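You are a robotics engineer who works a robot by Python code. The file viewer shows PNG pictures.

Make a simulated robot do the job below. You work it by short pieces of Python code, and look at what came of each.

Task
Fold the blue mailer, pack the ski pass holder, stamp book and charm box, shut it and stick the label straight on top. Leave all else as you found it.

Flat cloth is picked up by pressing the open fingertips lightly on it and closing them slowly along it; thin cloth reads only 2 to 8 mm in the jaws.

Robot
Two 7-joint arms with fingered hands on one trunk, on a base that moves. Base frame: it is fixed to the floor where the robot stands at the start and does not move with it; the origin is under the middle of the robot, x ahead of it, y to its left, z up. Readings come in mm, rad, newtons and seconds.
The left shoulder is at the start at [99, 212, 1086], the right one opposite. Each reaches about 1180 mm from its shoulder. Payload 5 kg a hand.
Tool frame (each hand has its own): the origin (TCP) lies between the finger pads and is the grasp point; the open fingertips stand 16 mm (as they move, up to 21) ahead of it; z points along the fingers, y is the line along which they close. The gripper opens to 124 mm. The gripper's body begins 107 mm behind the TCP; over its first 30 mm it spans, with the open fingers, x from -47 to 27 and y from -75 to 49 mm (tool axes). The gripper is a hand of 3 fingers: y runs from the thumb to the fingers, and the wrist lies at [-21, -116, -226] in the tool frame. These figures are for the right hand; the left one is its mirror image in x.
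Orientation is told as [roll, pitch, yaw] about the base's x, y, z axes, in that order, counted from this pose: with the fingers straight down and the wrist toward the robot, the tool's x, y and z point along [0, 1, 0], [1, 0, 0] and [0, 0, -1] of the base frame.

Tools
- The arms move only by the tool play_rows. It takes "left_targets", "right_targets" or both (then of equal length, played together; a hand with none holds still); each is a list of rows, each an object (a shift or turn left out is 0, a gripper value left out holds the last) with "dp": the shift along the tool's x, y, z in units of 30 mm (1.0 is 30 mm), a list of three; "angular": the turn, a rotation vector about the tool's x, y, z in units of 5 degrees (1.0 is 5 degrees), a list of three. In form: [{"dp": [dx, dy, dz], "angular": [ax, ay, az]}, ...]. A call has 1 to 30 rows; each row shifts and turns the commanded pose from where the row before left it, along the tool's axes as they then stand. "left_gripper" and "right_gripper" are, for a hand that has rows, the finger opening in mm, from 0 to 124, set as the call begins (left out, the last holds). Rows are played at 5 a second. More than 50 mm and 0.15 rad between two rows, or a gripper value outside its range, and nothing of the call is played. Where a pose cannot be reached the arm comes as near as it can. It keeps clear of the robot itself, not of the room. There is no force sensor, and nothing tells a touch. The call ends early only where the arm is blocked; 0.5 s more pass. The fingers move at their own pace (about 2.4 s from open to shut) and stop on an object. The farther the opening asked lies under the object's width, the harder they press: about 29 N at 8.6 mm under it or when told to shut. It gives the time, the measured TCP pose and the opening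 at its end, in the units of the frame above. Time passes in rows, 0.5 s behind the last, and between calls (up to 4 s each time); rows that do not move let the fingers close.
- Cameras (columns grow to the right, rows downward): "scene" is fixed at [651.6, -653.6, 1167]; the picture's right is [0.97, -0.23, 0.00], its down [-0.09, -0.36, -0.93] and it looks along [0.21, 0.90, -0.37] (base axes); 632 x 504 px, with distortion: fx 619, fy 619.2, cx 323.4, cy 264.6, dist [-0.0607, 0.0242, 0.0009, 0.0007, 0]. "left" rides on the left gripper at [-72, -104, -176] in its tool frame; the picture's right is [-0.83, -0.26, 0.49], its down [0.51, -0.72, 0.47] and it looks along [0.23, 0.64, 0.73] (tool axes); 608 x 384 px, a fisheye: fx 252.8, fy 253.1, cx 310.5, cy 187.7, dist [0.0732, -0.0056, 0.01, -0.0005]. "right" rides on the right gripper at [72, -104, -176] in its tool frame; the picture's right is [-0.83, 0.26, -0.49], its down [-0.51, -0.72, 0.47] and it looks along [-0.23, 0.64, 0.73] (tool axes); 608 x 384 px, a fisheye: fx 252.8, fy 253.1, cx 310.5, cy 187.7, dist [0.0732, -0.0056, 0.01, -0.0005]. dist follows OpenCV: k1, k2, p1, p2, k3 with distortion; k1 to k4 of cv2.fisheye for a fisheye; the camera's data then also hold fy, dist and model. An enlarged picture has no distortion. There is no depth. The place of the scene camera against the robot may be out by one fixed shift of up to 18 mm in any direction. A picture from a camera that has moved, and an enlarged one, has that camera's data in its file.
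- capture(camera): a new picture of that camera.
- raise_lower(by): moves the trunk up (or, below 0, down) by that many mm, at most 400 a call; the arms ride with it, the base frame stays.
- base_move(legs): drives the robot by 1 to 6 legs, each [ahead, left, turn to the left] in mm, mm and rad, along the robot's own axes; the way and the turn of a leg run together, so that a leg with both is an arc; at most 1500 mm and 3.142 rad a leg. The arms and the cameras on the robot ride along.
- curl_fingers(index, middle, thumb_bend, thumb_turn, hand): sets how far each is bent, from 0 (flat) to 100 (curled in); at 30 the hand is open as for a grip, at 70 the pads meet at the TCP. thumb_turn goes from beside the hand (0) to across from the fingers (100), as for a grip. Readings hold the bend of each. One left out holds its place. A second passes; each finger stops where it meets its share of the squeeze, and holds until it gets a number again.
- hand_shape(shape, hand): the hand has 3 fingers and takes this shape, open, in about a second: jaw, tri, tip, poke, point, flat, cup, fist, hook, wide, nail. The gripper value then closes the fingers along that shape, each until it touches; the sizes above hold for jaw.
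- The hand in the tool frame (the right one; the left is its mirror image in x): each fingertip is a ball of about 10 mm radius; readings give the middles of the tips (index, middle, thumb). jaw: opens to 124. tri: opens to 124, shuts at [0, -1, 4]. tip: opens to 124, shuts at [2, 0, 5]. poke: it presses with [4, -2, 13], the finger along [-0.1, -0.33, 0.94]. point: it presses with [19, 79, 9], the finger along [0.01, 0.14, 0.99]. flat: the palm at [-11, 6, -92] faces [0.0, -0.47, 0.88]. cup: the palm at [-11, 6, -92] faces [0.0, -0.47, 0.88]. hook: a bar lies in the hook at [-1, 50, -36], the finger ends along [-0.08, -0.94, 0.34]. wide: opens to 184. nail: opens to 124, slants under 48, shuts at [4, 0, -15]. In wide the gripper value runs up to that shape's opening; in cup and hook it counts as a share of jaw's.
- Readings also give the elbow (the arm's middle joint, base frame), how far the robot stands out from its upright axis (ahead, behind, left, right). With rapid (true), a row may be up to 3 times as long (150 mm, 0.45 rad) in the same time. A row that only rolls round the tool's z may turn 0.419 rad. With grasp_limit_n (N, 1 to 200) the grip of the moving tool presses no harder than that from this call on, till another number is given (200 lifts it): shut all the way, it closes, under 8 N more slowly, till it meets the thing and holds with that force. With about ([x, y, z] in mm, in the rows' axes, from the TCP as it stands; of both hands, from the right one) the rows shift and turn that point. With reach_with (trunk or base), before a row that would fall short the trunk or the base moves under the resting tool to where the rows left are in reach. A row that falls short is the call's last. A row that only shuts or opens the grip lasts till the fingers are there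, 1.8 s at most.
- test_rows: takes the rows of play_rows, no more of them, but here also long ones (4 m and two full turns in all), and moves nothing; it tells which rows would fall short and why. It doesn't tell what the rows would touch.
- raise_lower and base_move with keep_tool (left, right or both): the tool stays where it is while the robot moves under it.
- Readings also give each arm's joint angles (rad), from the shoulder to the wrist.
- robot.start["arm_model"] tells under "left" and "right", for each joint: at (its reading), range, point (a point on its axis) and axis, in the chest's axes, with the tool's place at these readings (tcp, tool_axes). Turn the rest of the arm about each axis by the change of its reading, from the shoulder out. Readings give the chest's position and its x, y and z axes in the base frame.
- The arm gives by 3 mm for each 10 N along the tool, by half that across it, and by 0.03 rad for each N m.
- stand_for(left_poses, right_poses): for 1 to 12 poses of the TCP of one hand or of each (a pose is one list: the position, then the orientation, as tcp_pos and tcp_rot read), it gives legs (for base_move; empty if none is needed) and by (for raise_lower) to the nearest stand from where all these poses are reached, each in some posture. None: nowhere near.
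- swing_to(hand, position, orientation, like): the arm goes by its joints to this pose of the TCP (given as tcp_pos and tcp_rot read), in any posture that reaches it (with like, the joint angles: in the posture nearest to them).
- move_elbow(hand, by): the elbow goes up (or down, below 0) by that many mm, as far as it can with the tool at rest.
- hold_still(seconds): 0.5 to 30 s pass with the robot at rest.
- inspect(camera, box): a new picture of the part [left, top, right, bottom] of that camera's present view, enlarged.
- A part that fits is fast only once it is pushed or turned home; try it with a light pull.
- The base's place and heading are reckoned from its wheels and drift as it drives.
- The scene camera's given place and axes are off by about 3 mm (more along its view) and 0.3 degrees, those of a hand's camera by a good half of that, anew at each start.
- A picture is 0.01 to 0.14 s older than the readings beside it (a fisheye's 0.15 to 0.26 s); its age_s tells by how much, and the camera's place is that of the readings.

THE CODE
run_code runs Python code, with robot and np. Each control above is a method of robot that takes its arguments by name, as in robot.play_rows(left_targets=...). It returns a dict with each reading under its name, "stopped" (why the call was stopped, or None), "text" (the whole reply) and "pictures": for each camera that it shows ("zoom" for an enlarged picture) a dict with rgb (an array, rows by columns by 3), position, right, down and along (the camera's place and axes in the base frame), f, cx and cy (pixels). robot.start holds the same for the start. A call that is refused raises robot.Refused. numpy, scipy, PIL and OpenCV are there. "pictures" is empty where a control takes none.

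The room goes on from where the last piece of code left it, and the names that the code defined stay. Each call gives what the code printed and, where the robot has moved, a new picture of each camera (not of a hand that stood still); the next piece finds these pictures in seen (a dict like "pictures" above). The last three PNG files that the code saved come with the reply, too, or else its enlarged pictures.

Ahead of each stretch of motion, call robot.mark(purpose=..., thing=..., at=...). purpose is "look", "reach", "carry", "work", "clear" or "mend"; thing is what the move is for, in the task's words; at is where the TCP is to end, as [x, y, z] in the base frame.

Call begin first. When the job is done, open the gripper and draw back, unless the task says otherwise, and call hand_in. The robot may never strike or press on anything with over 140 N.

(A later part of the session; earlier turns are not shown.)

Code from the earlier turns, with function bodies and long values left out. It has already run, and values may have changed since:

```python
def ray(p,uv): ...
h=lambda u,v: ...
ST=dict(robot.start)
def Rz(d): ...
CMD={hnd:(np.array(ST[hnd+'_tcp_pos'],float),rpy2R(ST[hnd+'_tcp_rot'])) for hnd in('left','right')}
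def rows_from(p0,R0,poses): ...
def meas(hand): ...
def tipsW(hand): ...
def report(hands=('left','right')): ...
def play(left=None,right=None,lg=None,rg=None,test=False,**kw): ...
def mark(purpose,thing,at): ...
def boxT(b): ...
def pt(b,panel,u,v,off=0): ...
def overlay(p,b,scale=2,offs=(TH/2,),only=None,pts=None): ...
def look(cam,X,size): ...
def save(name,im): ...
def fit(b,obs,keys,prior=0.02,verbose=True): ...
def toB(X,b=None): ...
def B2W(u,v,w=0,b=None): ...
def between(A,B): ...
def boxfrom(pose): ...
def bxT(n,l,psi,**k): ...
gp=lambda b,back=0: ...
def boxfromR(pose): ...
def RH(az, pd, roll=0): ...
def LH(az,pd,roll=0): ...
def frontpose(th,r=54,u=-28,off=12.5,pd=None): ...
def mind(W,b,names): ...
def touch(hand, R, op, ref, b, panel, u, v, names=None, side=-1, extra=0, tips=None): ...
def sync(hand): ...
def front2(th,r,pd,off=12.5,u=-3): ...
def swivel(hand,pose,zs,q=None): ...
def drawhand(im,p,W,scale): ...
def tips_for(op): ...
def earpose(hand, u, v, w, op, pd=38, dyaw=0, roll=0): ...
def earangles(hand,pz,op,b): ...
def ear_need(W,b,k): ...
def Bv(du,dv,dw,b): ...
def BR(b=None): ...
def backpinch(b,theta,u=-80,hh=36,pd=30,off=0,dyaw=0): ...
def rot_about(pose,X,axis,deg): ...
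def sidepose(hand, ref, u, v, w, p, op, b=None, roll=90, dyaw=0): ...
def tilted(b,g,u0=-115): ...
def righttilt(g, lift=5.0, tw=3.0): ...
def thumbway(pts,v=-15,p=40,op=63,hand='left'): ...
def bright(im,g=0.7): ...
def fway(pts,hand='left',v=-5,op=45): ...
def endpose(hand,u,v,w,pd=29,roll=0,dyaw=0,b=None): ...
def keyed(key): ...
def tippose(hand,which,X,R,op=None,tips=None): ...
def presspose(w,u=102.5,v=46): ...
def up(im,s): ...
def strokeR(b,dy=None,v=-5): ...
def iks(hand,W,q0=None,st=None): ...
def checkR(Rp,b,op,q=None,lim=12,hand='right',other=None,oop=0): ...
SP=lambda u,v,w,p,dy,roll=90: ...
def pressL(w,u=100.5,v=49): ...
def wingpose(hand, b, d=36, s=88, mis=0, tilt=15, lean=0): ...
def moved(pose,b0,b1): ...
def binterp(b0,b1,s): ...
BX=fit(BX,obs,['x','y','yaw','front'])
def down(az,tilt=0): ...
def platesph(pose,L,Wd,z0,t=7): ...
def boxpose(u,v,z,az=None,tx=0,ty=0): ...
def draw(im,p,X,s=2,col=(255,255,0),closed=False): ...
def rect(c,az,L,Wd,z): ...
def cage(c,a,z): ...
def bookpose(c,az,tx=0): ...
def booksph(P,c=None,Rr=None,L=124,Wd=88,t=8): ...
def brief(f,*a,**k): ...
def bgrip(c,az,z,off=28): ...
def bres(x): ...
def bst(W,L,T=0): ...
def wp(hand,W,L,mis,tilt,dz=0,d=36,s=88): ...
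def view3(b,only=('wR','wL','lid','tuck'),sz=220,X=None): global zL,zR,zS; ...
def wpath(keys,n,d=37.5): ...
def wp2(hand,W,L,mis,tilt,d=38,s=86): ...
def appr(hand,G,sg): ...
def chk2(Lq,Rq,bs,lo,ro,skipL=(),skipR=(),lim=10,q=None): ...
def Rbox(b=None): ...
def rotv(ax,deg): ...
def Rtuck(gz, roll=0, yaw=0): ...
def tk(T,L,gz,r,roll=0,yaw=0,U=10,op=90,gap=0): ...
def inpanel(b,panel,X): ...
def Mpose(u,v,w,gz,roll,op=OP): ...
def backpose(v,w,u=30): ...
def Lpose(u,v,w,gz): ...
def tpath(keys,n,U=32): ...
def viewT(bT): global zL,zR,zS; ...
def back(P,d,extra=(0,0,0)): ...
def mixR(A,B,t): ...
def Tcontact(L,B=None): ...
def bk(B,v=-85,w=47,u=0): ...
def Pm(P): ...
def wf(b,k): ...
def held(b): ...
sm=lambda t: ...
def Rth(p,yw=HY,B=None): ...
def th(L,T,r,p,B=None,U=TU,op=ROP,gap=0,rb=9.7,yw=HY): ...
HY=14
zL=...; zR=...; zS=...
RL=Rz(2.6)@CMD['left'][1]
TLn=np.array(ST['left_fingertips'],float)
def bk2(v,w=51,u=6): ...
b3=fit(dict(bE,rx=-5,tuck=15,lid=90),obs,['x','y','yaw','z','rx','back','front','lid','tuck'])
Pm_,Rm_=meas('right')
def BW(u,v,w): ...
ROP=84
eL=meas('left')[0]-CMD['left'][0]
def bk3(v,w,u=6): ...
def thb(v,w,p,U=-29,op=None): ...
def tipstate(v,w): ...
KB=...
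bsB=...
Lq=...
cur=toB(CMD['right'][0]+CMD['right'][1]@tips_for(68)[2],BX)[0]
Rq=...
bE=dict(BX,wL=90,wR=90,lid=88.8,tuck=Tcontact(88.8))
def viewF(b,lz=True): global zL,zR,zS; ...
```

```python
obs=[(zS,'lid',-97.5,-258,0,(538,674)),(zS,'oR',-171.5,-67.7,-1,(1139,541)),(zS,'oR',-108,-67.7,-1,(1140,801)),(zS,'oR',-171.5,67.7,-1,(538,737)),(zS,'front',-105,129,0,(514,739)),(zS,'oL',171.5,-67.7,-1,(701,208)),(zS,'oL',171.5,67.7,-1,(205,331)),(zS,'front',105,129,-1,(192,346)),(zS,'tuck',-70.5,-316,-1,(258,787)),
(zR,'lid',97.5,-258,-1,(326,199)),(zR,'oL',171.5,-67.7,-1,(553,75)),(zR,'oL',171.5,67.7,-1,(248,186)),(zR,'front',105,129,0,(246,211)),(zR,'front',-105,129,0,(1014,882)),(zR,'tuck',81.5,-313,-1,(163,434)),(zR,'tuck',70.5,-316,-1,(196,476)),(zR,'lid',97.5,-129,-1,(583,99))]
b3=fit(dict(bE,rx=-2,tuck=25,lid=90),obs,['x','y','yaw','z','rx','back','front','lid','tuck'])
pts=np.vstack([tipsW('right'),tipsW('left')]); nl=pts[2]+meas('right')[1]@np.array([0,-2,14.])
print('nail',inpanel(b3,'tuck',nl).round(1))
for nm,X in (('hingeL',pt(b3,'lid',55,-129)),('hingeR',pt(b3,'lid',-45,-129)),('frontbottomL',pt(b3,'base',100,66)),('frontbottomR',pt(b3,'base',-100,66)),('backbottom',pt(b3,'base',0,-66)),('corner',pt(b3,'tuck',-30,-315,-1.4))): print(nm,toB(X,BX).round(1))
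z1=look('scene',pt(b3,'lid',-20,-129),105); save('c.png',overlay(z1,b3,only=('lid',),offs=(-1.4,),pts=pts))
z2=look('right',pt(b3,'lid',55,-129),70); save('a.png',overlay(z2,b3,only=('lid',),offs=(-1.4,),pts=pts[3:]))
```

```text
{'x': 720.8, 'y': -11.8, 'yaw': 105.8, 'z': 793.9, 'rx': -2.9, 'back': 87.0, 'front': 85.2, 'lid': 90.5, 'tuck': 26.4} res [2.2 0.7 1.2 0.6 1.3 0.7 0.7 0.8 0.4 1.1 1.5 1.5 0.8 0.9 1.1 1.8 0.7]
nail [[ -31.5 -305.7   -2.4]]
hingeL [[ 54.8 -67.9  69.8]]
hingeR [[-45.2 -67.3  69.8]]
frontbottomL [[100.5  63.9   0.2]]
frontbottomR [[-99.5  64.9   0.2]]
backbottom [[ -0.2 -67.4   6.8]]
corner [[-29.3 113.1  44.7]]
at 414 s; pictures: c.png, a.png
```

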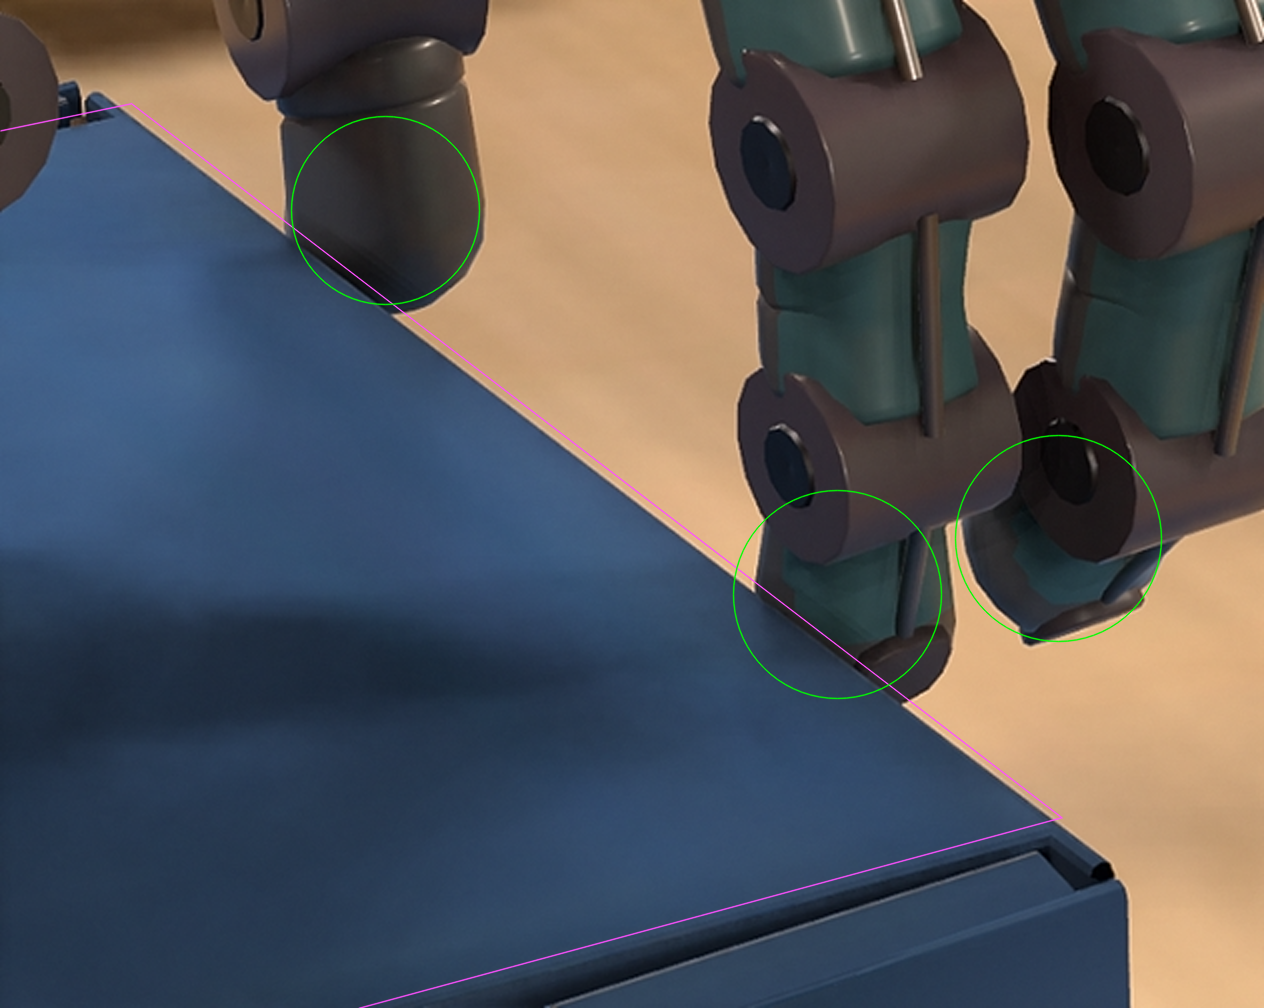

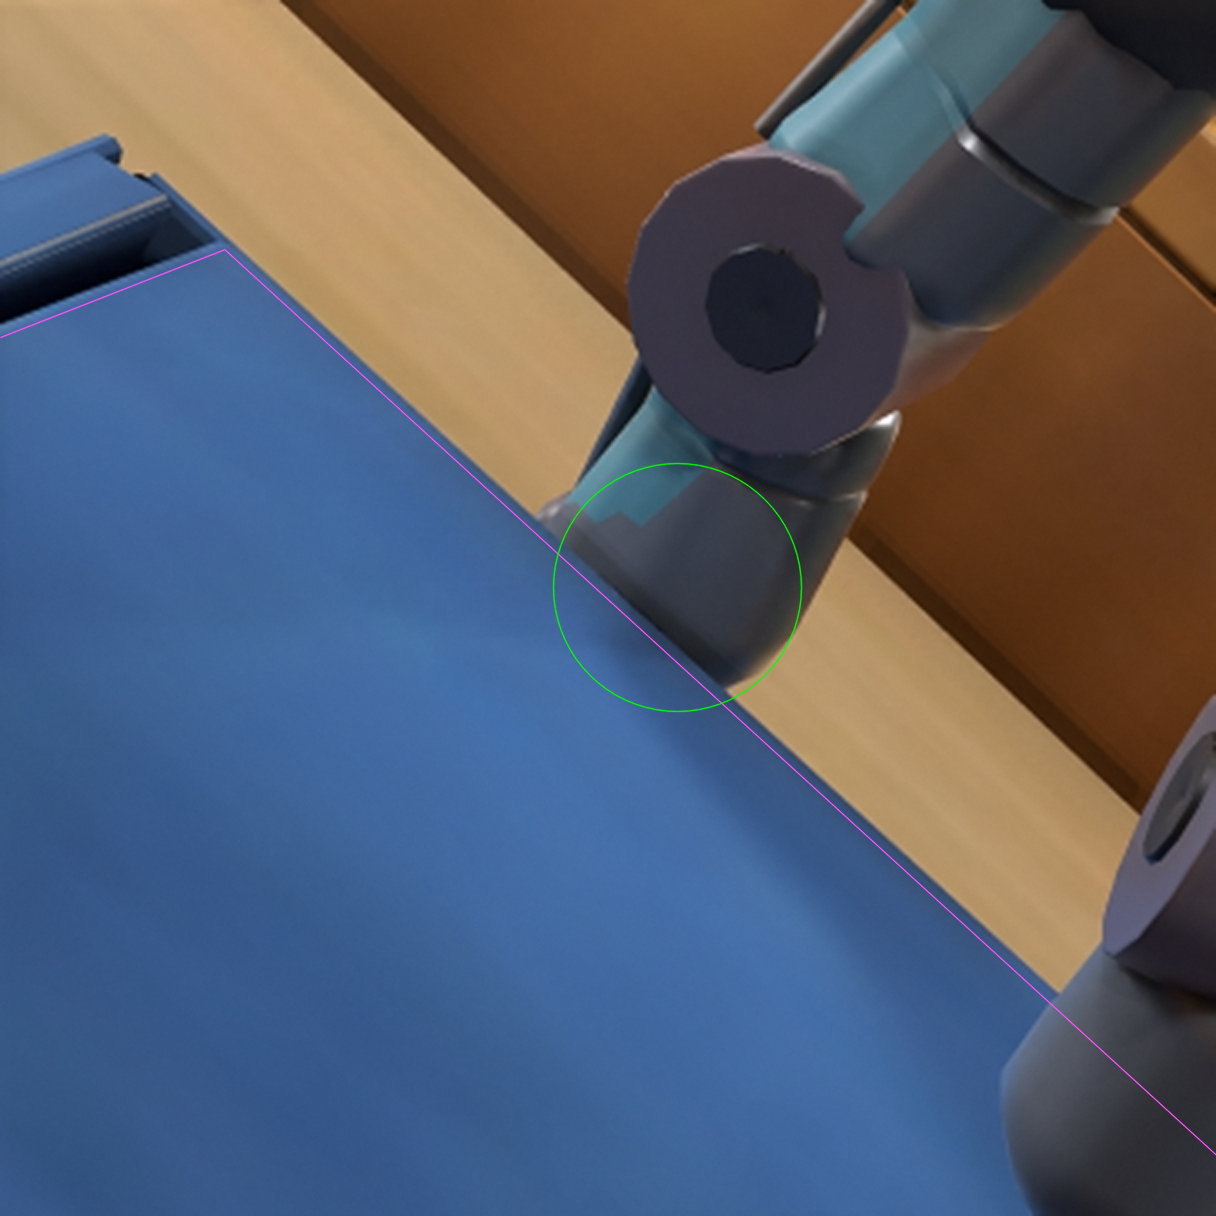

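```python
def thc(v,w,p): return thb(v-1.9,w-1.5,p)
Lq=[bk3(*k) for k in ((-75.5,69),(-75.6,67),(-76,65.3),(-76.3,64.5))]
Rq=[thc(*k) for k in ((109.5,61,26.3),(110.3,57.5,28),(111.8,54.3,29.3),(112.6,53,30),(112.6,53,30))]
mark('work','blue mailer (fold the tuck flap over the front wall)',Rq[-1][0])
r=play(left=Lq,right=Rq); report(['left','right'])
bE=dict(BX,wL=90,wR=90,lid=87.5,tuck=Tcontact(87.5)); viewF(bE,lz=False)
```

```text
left tcp [796.1  13.7 858.9] err [ 0.7 -0.8  0.3] roterr [ 0.   0.1 -0.1] open 81.1 wide bend [44.0, 44.0, 44.0, 99.0] 
   tips [[-8.0, 49.6, 4.9], [15.7, 50.6, 5.0], [-0.2, -51.4, 4.1]] elbow [469.2, 450.2, 1065.6] q [1.703, 0.588, -1.271, 1.525, 1.485, -1.031, -0.391]
right tcp [657.4 -47.2 871.1] err [-1.1 -0.3  2.5] roterr [-0.3  0.2  0.1] open 85.9 wide bend [43.0, 43.0, 42.0, 99.0] 
   tips [[8.8, 51.5, 4.9], [-14.5, 51.8, 4.6], [0.5, -51.8, 3.8]] elbow [264.6, -520.9, 894.7] q [0.979, 0.759, -0.822, 2.288, 0.154, -0.993, 0.654]
t 415.1 stopped None chest [59.4, -0.4, 1220.3]
thumb [[-28.5 111.1  53.9]] nail [[-29.  105.8  40.8]] fingers [[4.9, 25.3, 101.4], [-17.6, 20.2, 104.7]] left [[-46.3, -76.8, 65.0], [-45.4, -100.5, 64.8], [55.0, -76.7, 65.9]]
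at 415 s; pictures: scene, right, left, c.png, a.png
```

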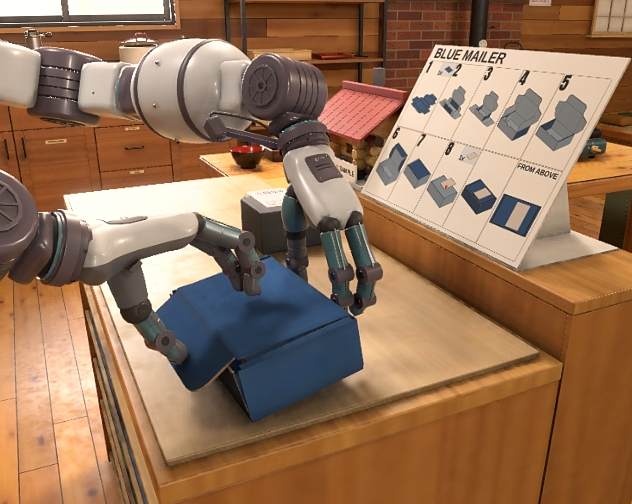

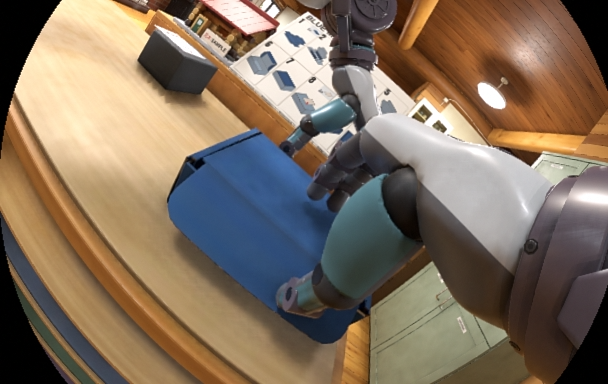

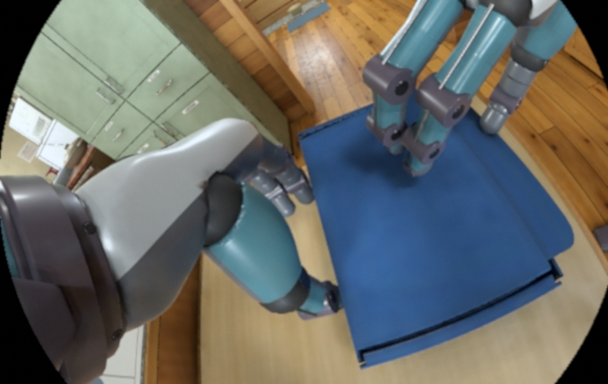

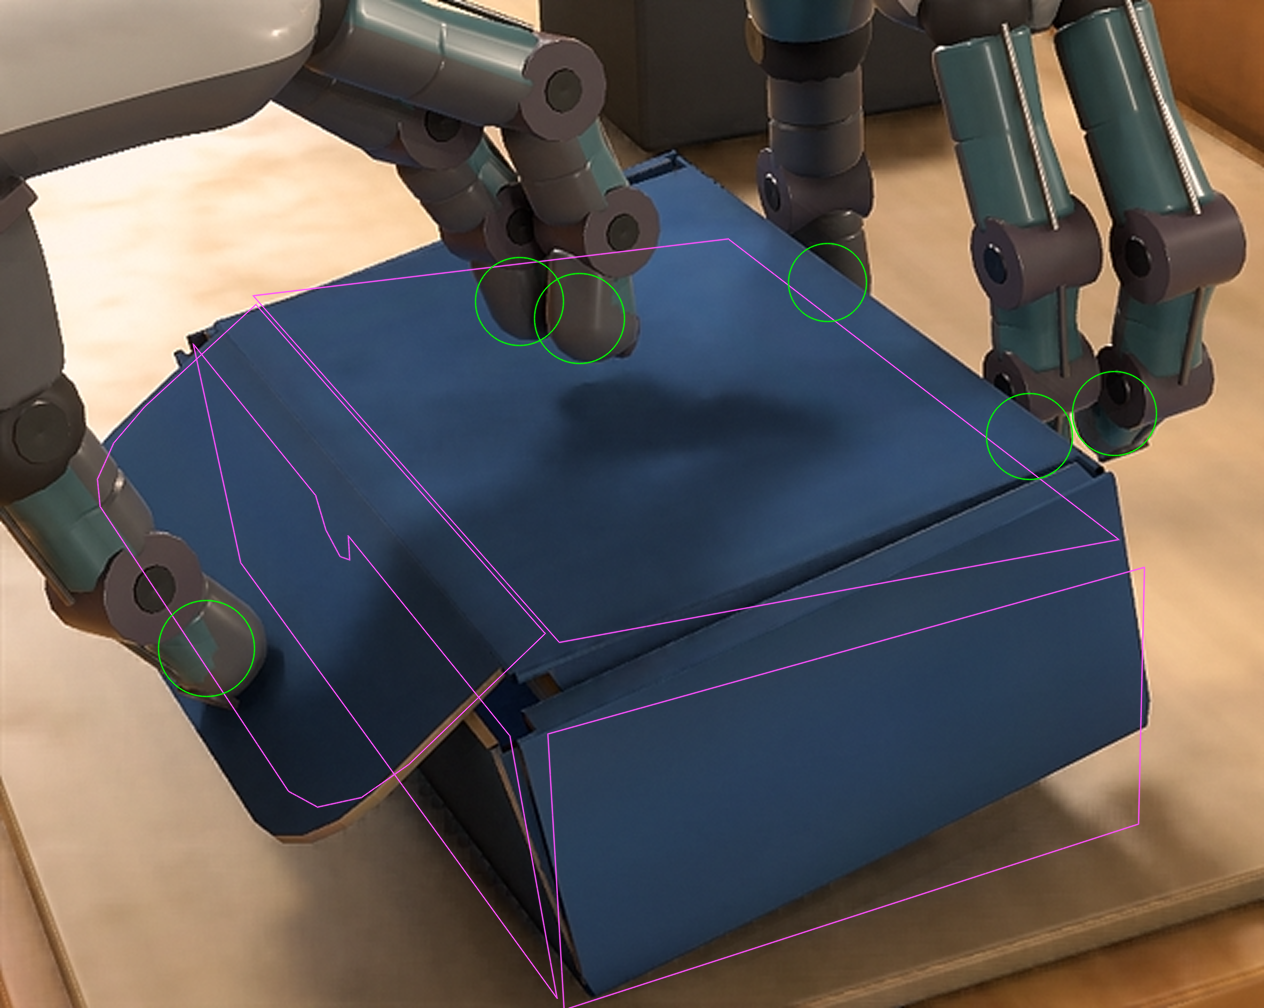

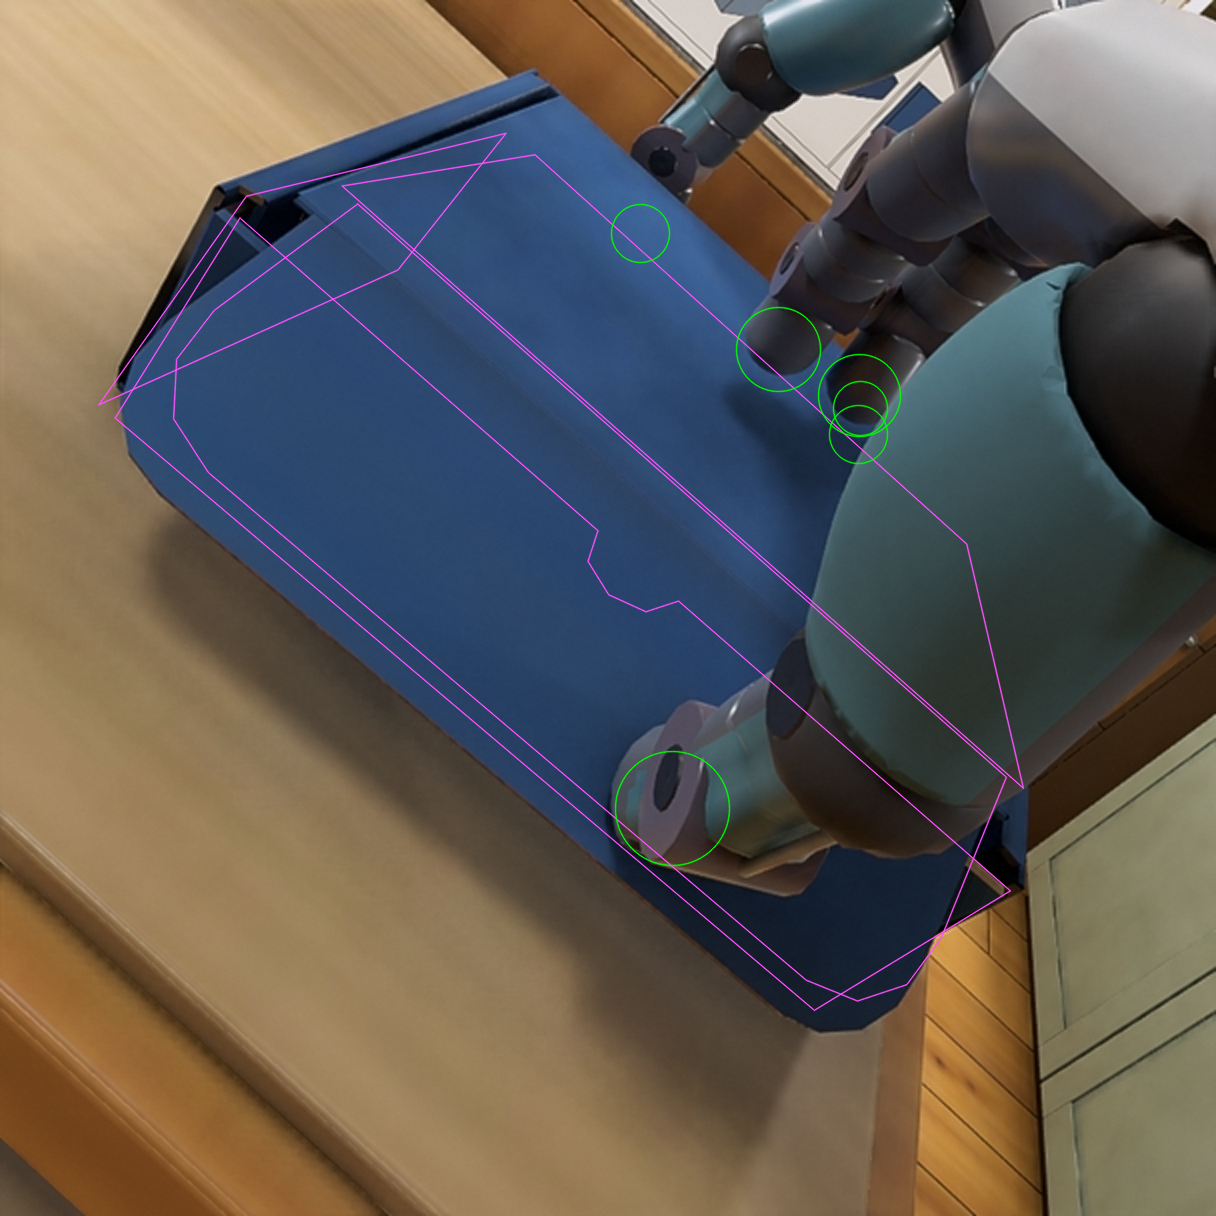

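```python
obs=[(zS,'lid',-97.5,-258,0,(514,681)),(zS,'oR',-171.5,-67.7,-1,(1112,474)),(zS,'oR',-108,-67.7,-1,(1147,727)),(zS,'oR',-171.5,67.7,-1,(520,737)),(zS,'front',-105,129,0,(493,749)),(zS,'oL',171.5,-67.7,-1,(670,151)),(zS,'oL',171.5,67.7,-1,(188,335)),(zS,'front',105,129,-1,(176,354)),(zS,'tuck',-70.5,-316,-1,(254,822)),(zS,'oR',-108,67.7,-1,(594,995)),
(zR,'lid',97.5,-258,-1,(297,196)),(zR,'oL',171.5,-67.7,-1,(532,71)),(zR,'oL',171.5,67.7,-1,(217,186)),(zR,'front',105,129,0,(216,211)),(zR,'tuck',81.5,-313,-1,(128,452)),(zR,'tuck',70.5,-316,-1,(160,493)),(zR,'lid',97.5,-129,-1,(561,95))]
b3=fit(dict(bE,rx=-9,tuck=25,lid=90),obs,['x','y','yaw','z','rx','back','front','lid','tuck'])
pts=np.vstack([tipsW('right'),tipsW('left')]); nl=pts[2]+meas('right')[1]@np.array([0,-2,14.])
print('nail',inpanel(b3,'tuck',nl).round(1))
for nm,X in (('hingeL',pt(b3,'lid',55,-129)),('hingeR',pt(b3,'lid',-45,-129)),('frontbottomL',pt(b3,'base',100,66)),('frontbottomR',pt(b3,'base',-100,66)),('backbottom',pt(b3,'base',0,-66)),('corner',pt(b3,'tuck',-30,-315,-1.4)),('walltop',pt(b3,'front',-30,129))): print(nm,toB(X,BX).round(1))
print([inpanel(b3,'back',t)[0].round(1) for t in pts[3:]])
z1=look('scene',pt(b3,'lid',-20,-129),105); save('c.png',overlay(z1,b3,only=('lid',),offs=(-1.4,),pts=pts))
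z2=look('scene',nl,105); save('a.png',overlay(z2,b3,only=('tuck',),offs=(-1.4,),pts=pts[:3]))
zL=look('left',B2W(10,-70,70),150); save('b.png',overlay(zL,b3,only=('lid',),offs=(-1.4,),pts=pts))
```

```text
{'x': 723.6, 'y': -8.3, 'yaw': 106.2, 'z': 802.2, 'rx': -10.2, 'back': 88.7, 'front': 85.0, 'lid': 88.3, 'tuck': 30.1} res [2.  0.5 1.9 0.5 1.7 1.1 0.3 0.9 0.5 1.2 0.5 1.  1.8 1.1 2.  1.7 0.7]
nail [[ -31.6 -305.9   -0.3]]
hingeL [[ 57.8 -60.4  85.8]]
hingeR [[-42.2 -60.5  85.8]]
frontbottomL [[102.7  59.9   0.1]]
frontbottomR [[-97.3  59.7   0.1]]
backbottom [[  2.8 -70.1  23.5]]
corner [[-27.4 113.7  36.2]]
walltop [[-27.3  76.3  60.8]]
[array([ -49.1, -105.9,  -12.9]), array([ -48.3, -102.1,  -36.3]), array([  52.2, -106.8,  -13.1])]
at 415 s; pictures: c.png, a.png, b.png
```

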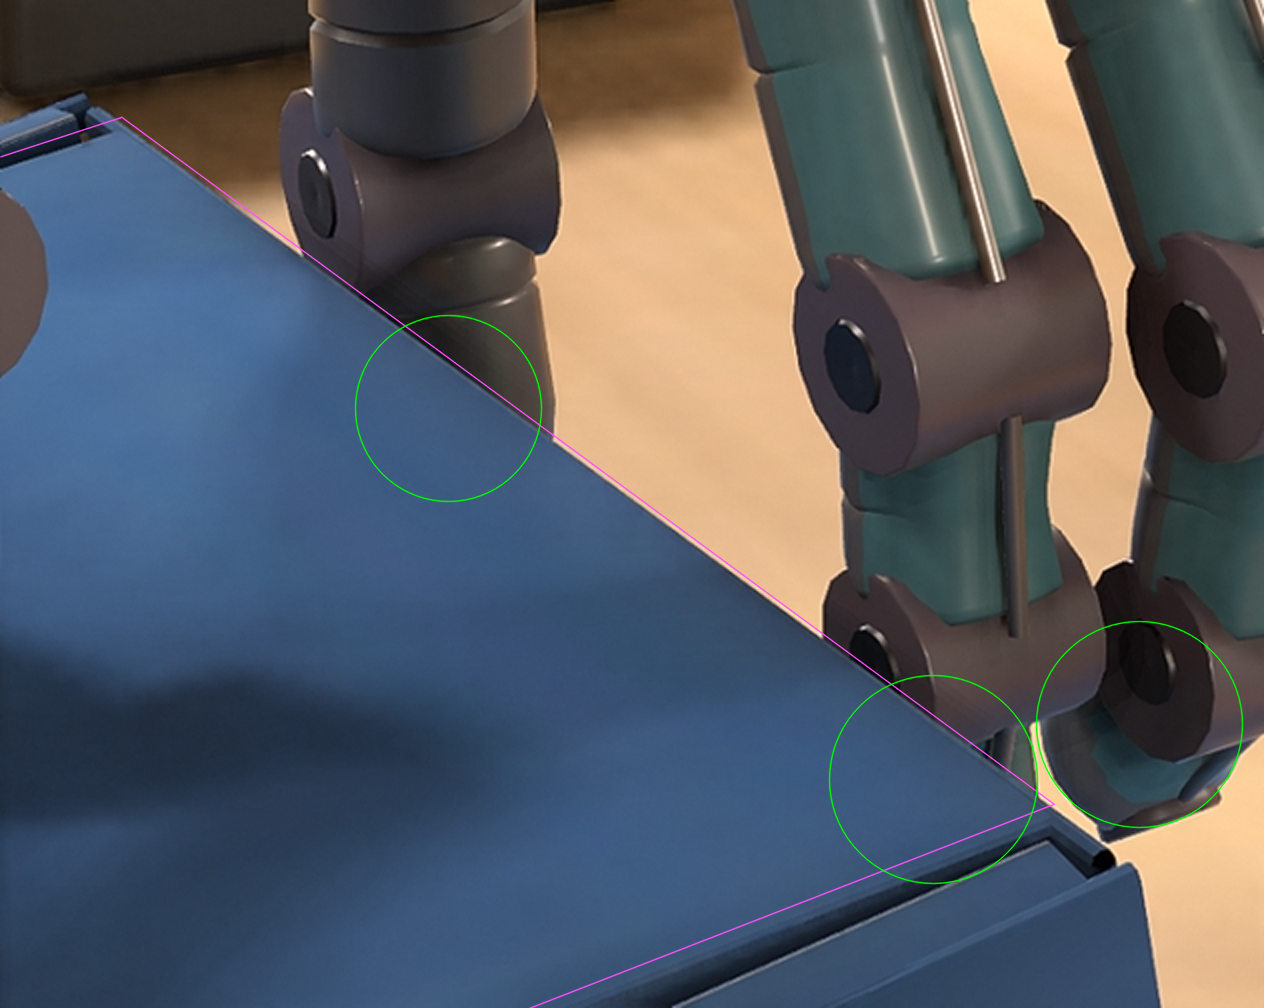

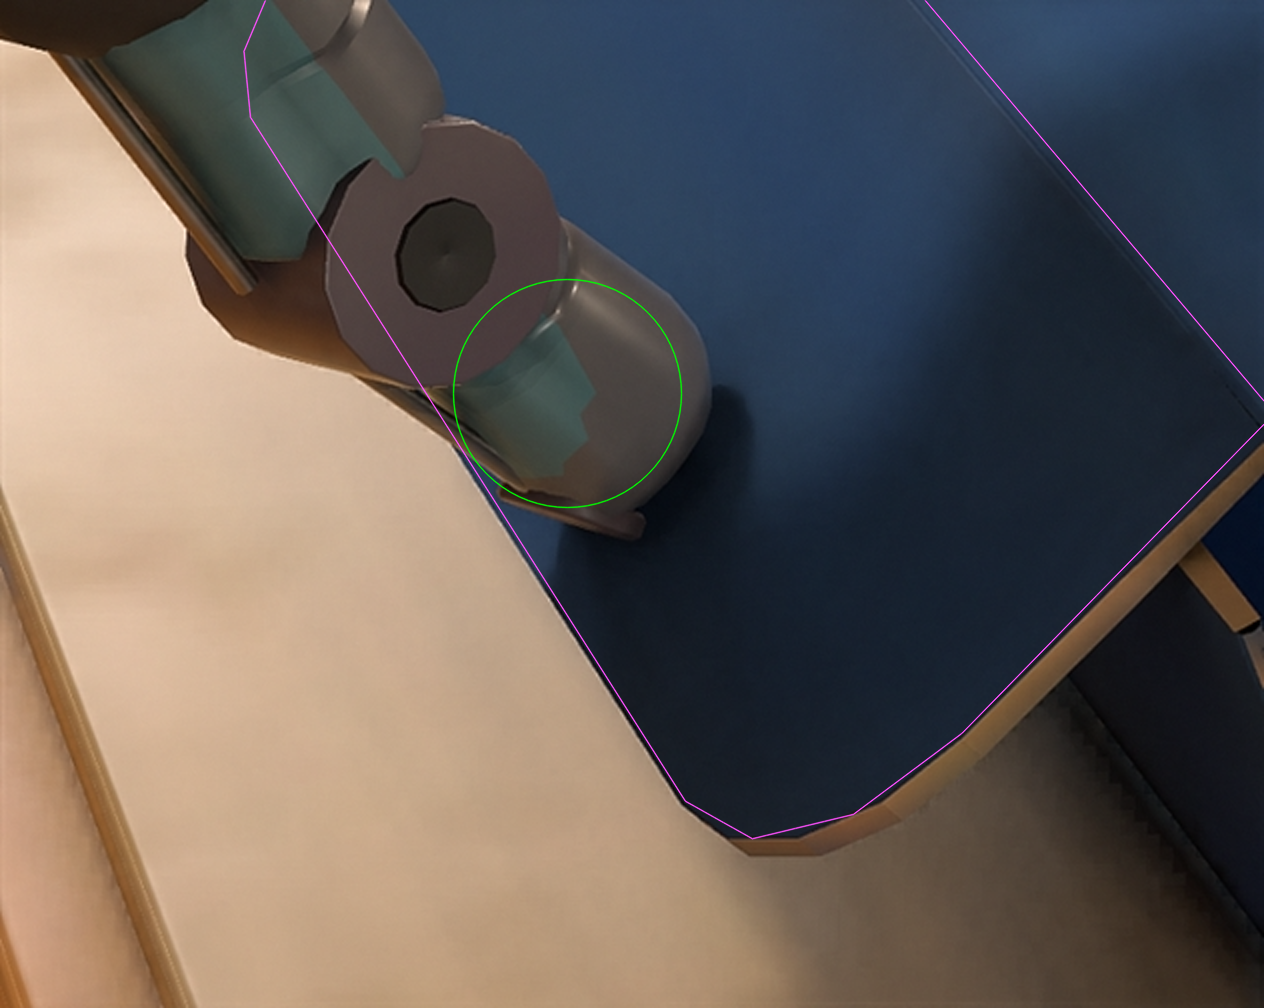

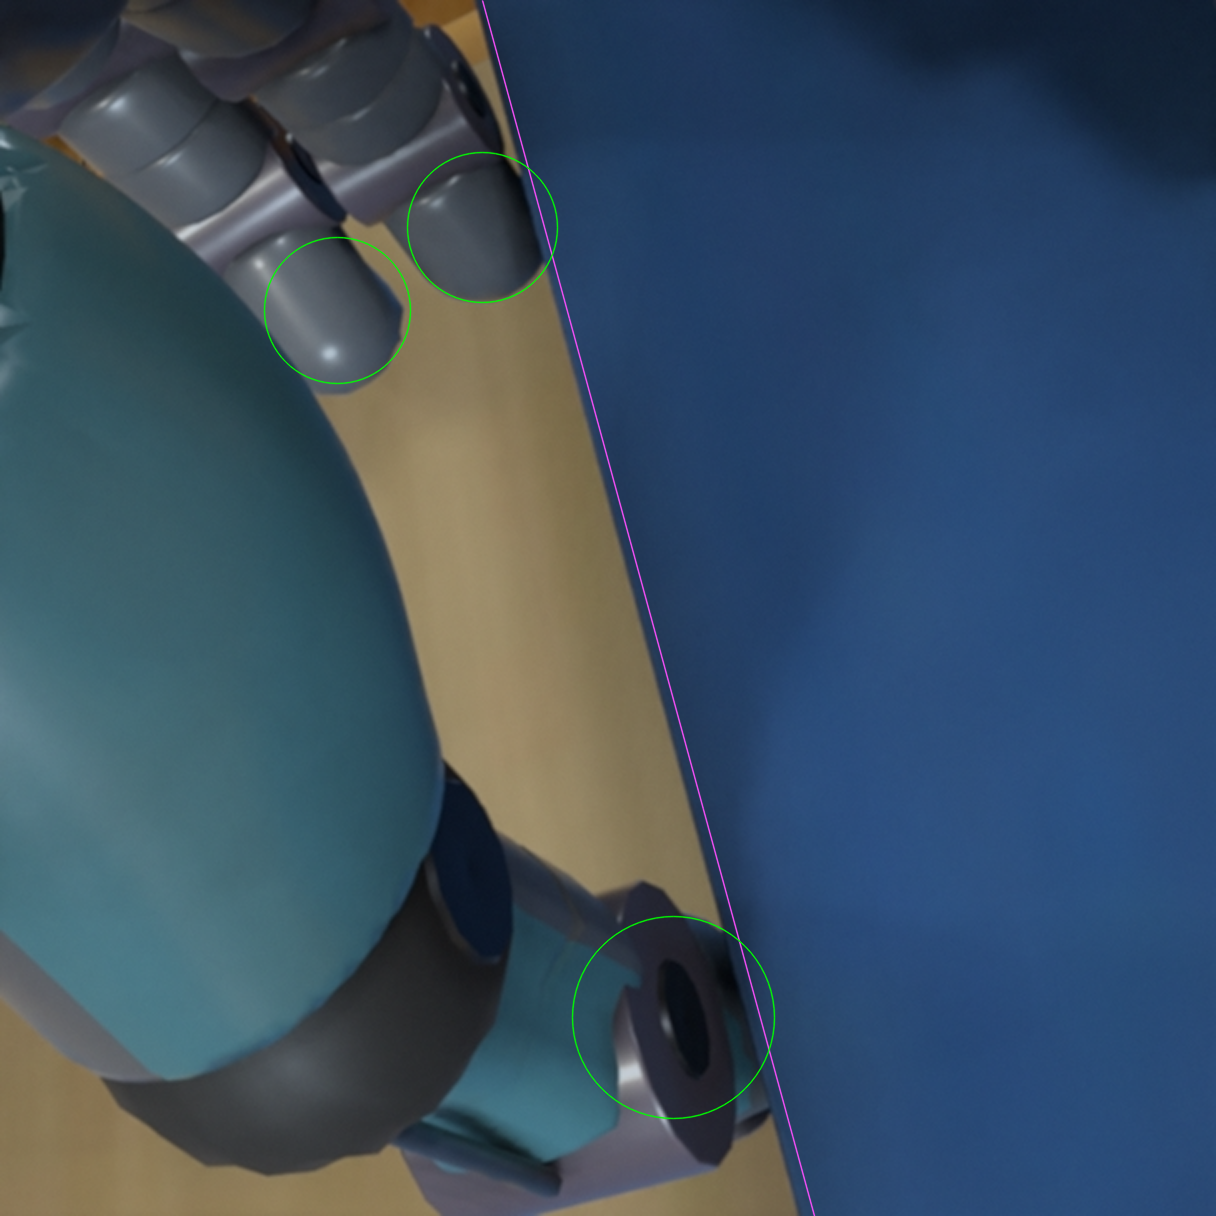

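```python
NL=np.array([0,-1.0,14.3]); TH84=np.array([0,-52.3,4.2])
def nailpose(v,w,p,U=-30.5,off=(0,0)):
    R=Rth(p,HY); return (BW(U,v-off[0],w-off[1])-R@(TH84+NL),R)
n0=toB(CMD['right'][0]+CMD['right'][1]@(TH84+NL),BX)[0]; nm=toB(meas('right')[0]+meas('right')[1]@(TH84+NL),BX)[0]; print('cmd nail',n0.round(1),'measured',nm.round(1))
dv,dw=n0[1]-105.8,n0[2]-40.8
Rq=[nailpose(v+dv,w+dw,p,U=n0[0]) for v,w,p in ((104.6,43.3,29.5),(102.6,48,28.5),(101.5,53,27.5),(101.3,56.5,27),(101.3,56.5,27),(101.3,56.5,27))]
Lq=[bk3(v,w,u=8) for v,w in ((-79,65),(-84,68),(-86,76),(-82,86),(-76,87),(-76,87))]
mark('mend','blue mailer (let it settle flat, left fingers over its back edge)',Lq[-1][0])
r=play(left=Lq,right=Rq); report(['left','right'])
bE=dict(BX,wL=90,wR=90,lid=90.5,tuck=Tcontact(90.5)); bE['x'],bE['y']=BW(2.7,-6.2,0)[:2]; viewF(bE)
```

```text
cmd nail [-29.2 103.6  37.7] measured [-29.4 105.   40.5]
left tcp [794.5  15.3 880.9] err [-0.1 -1.  -0.2] roterr [ 0.   0.1 -0.1] open 81.1 wide bend [44.0, 44.0, 44.0, 99.0] 
   tips [[-8.0, 49.6, 4.9], [15.7, 50.6, 5.0], [-0.2, -51.4, 4.1]] elbow [470.3, 450.6, 1073.1] q [1.723, 0.593, -1.253, 1.545, 1.492, -1.061, -0.374]
right tcp [665.1 -44.5 884.7] err [0.2 0.6 2.3] roterr [ 0.1 -0.1  0.1] open 87.1 wide bend [43.0, 43.0, 41.0, 99.0] 
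   tips [[8.8, 51.5, 4.9], [-15.0, 52.0, 4.6], [-0.4, -52.6, 4.2]] elbow [283.1, -518.9, 903.9] q [1.038, 0.745, -0.824, 2.279, 0.243, -1.052, 0.635]
t 416.8 stopped None chest [59.6, -0.3, 1220.3]
thumb [[-29.  104.5  68.7]] nail [[-29.4  99.8  55.4]] fingers [[5.3, 16.3, 113.2], [-17.7, 10.8, 116.3]] left [[-44.3, -75.7, 87.0], [-43.4, -99.4, 86.8], [57.0, -75.6, 87.9]]
at 417 s; pictures: scene, right, left, c.png, a.png, b.png
```

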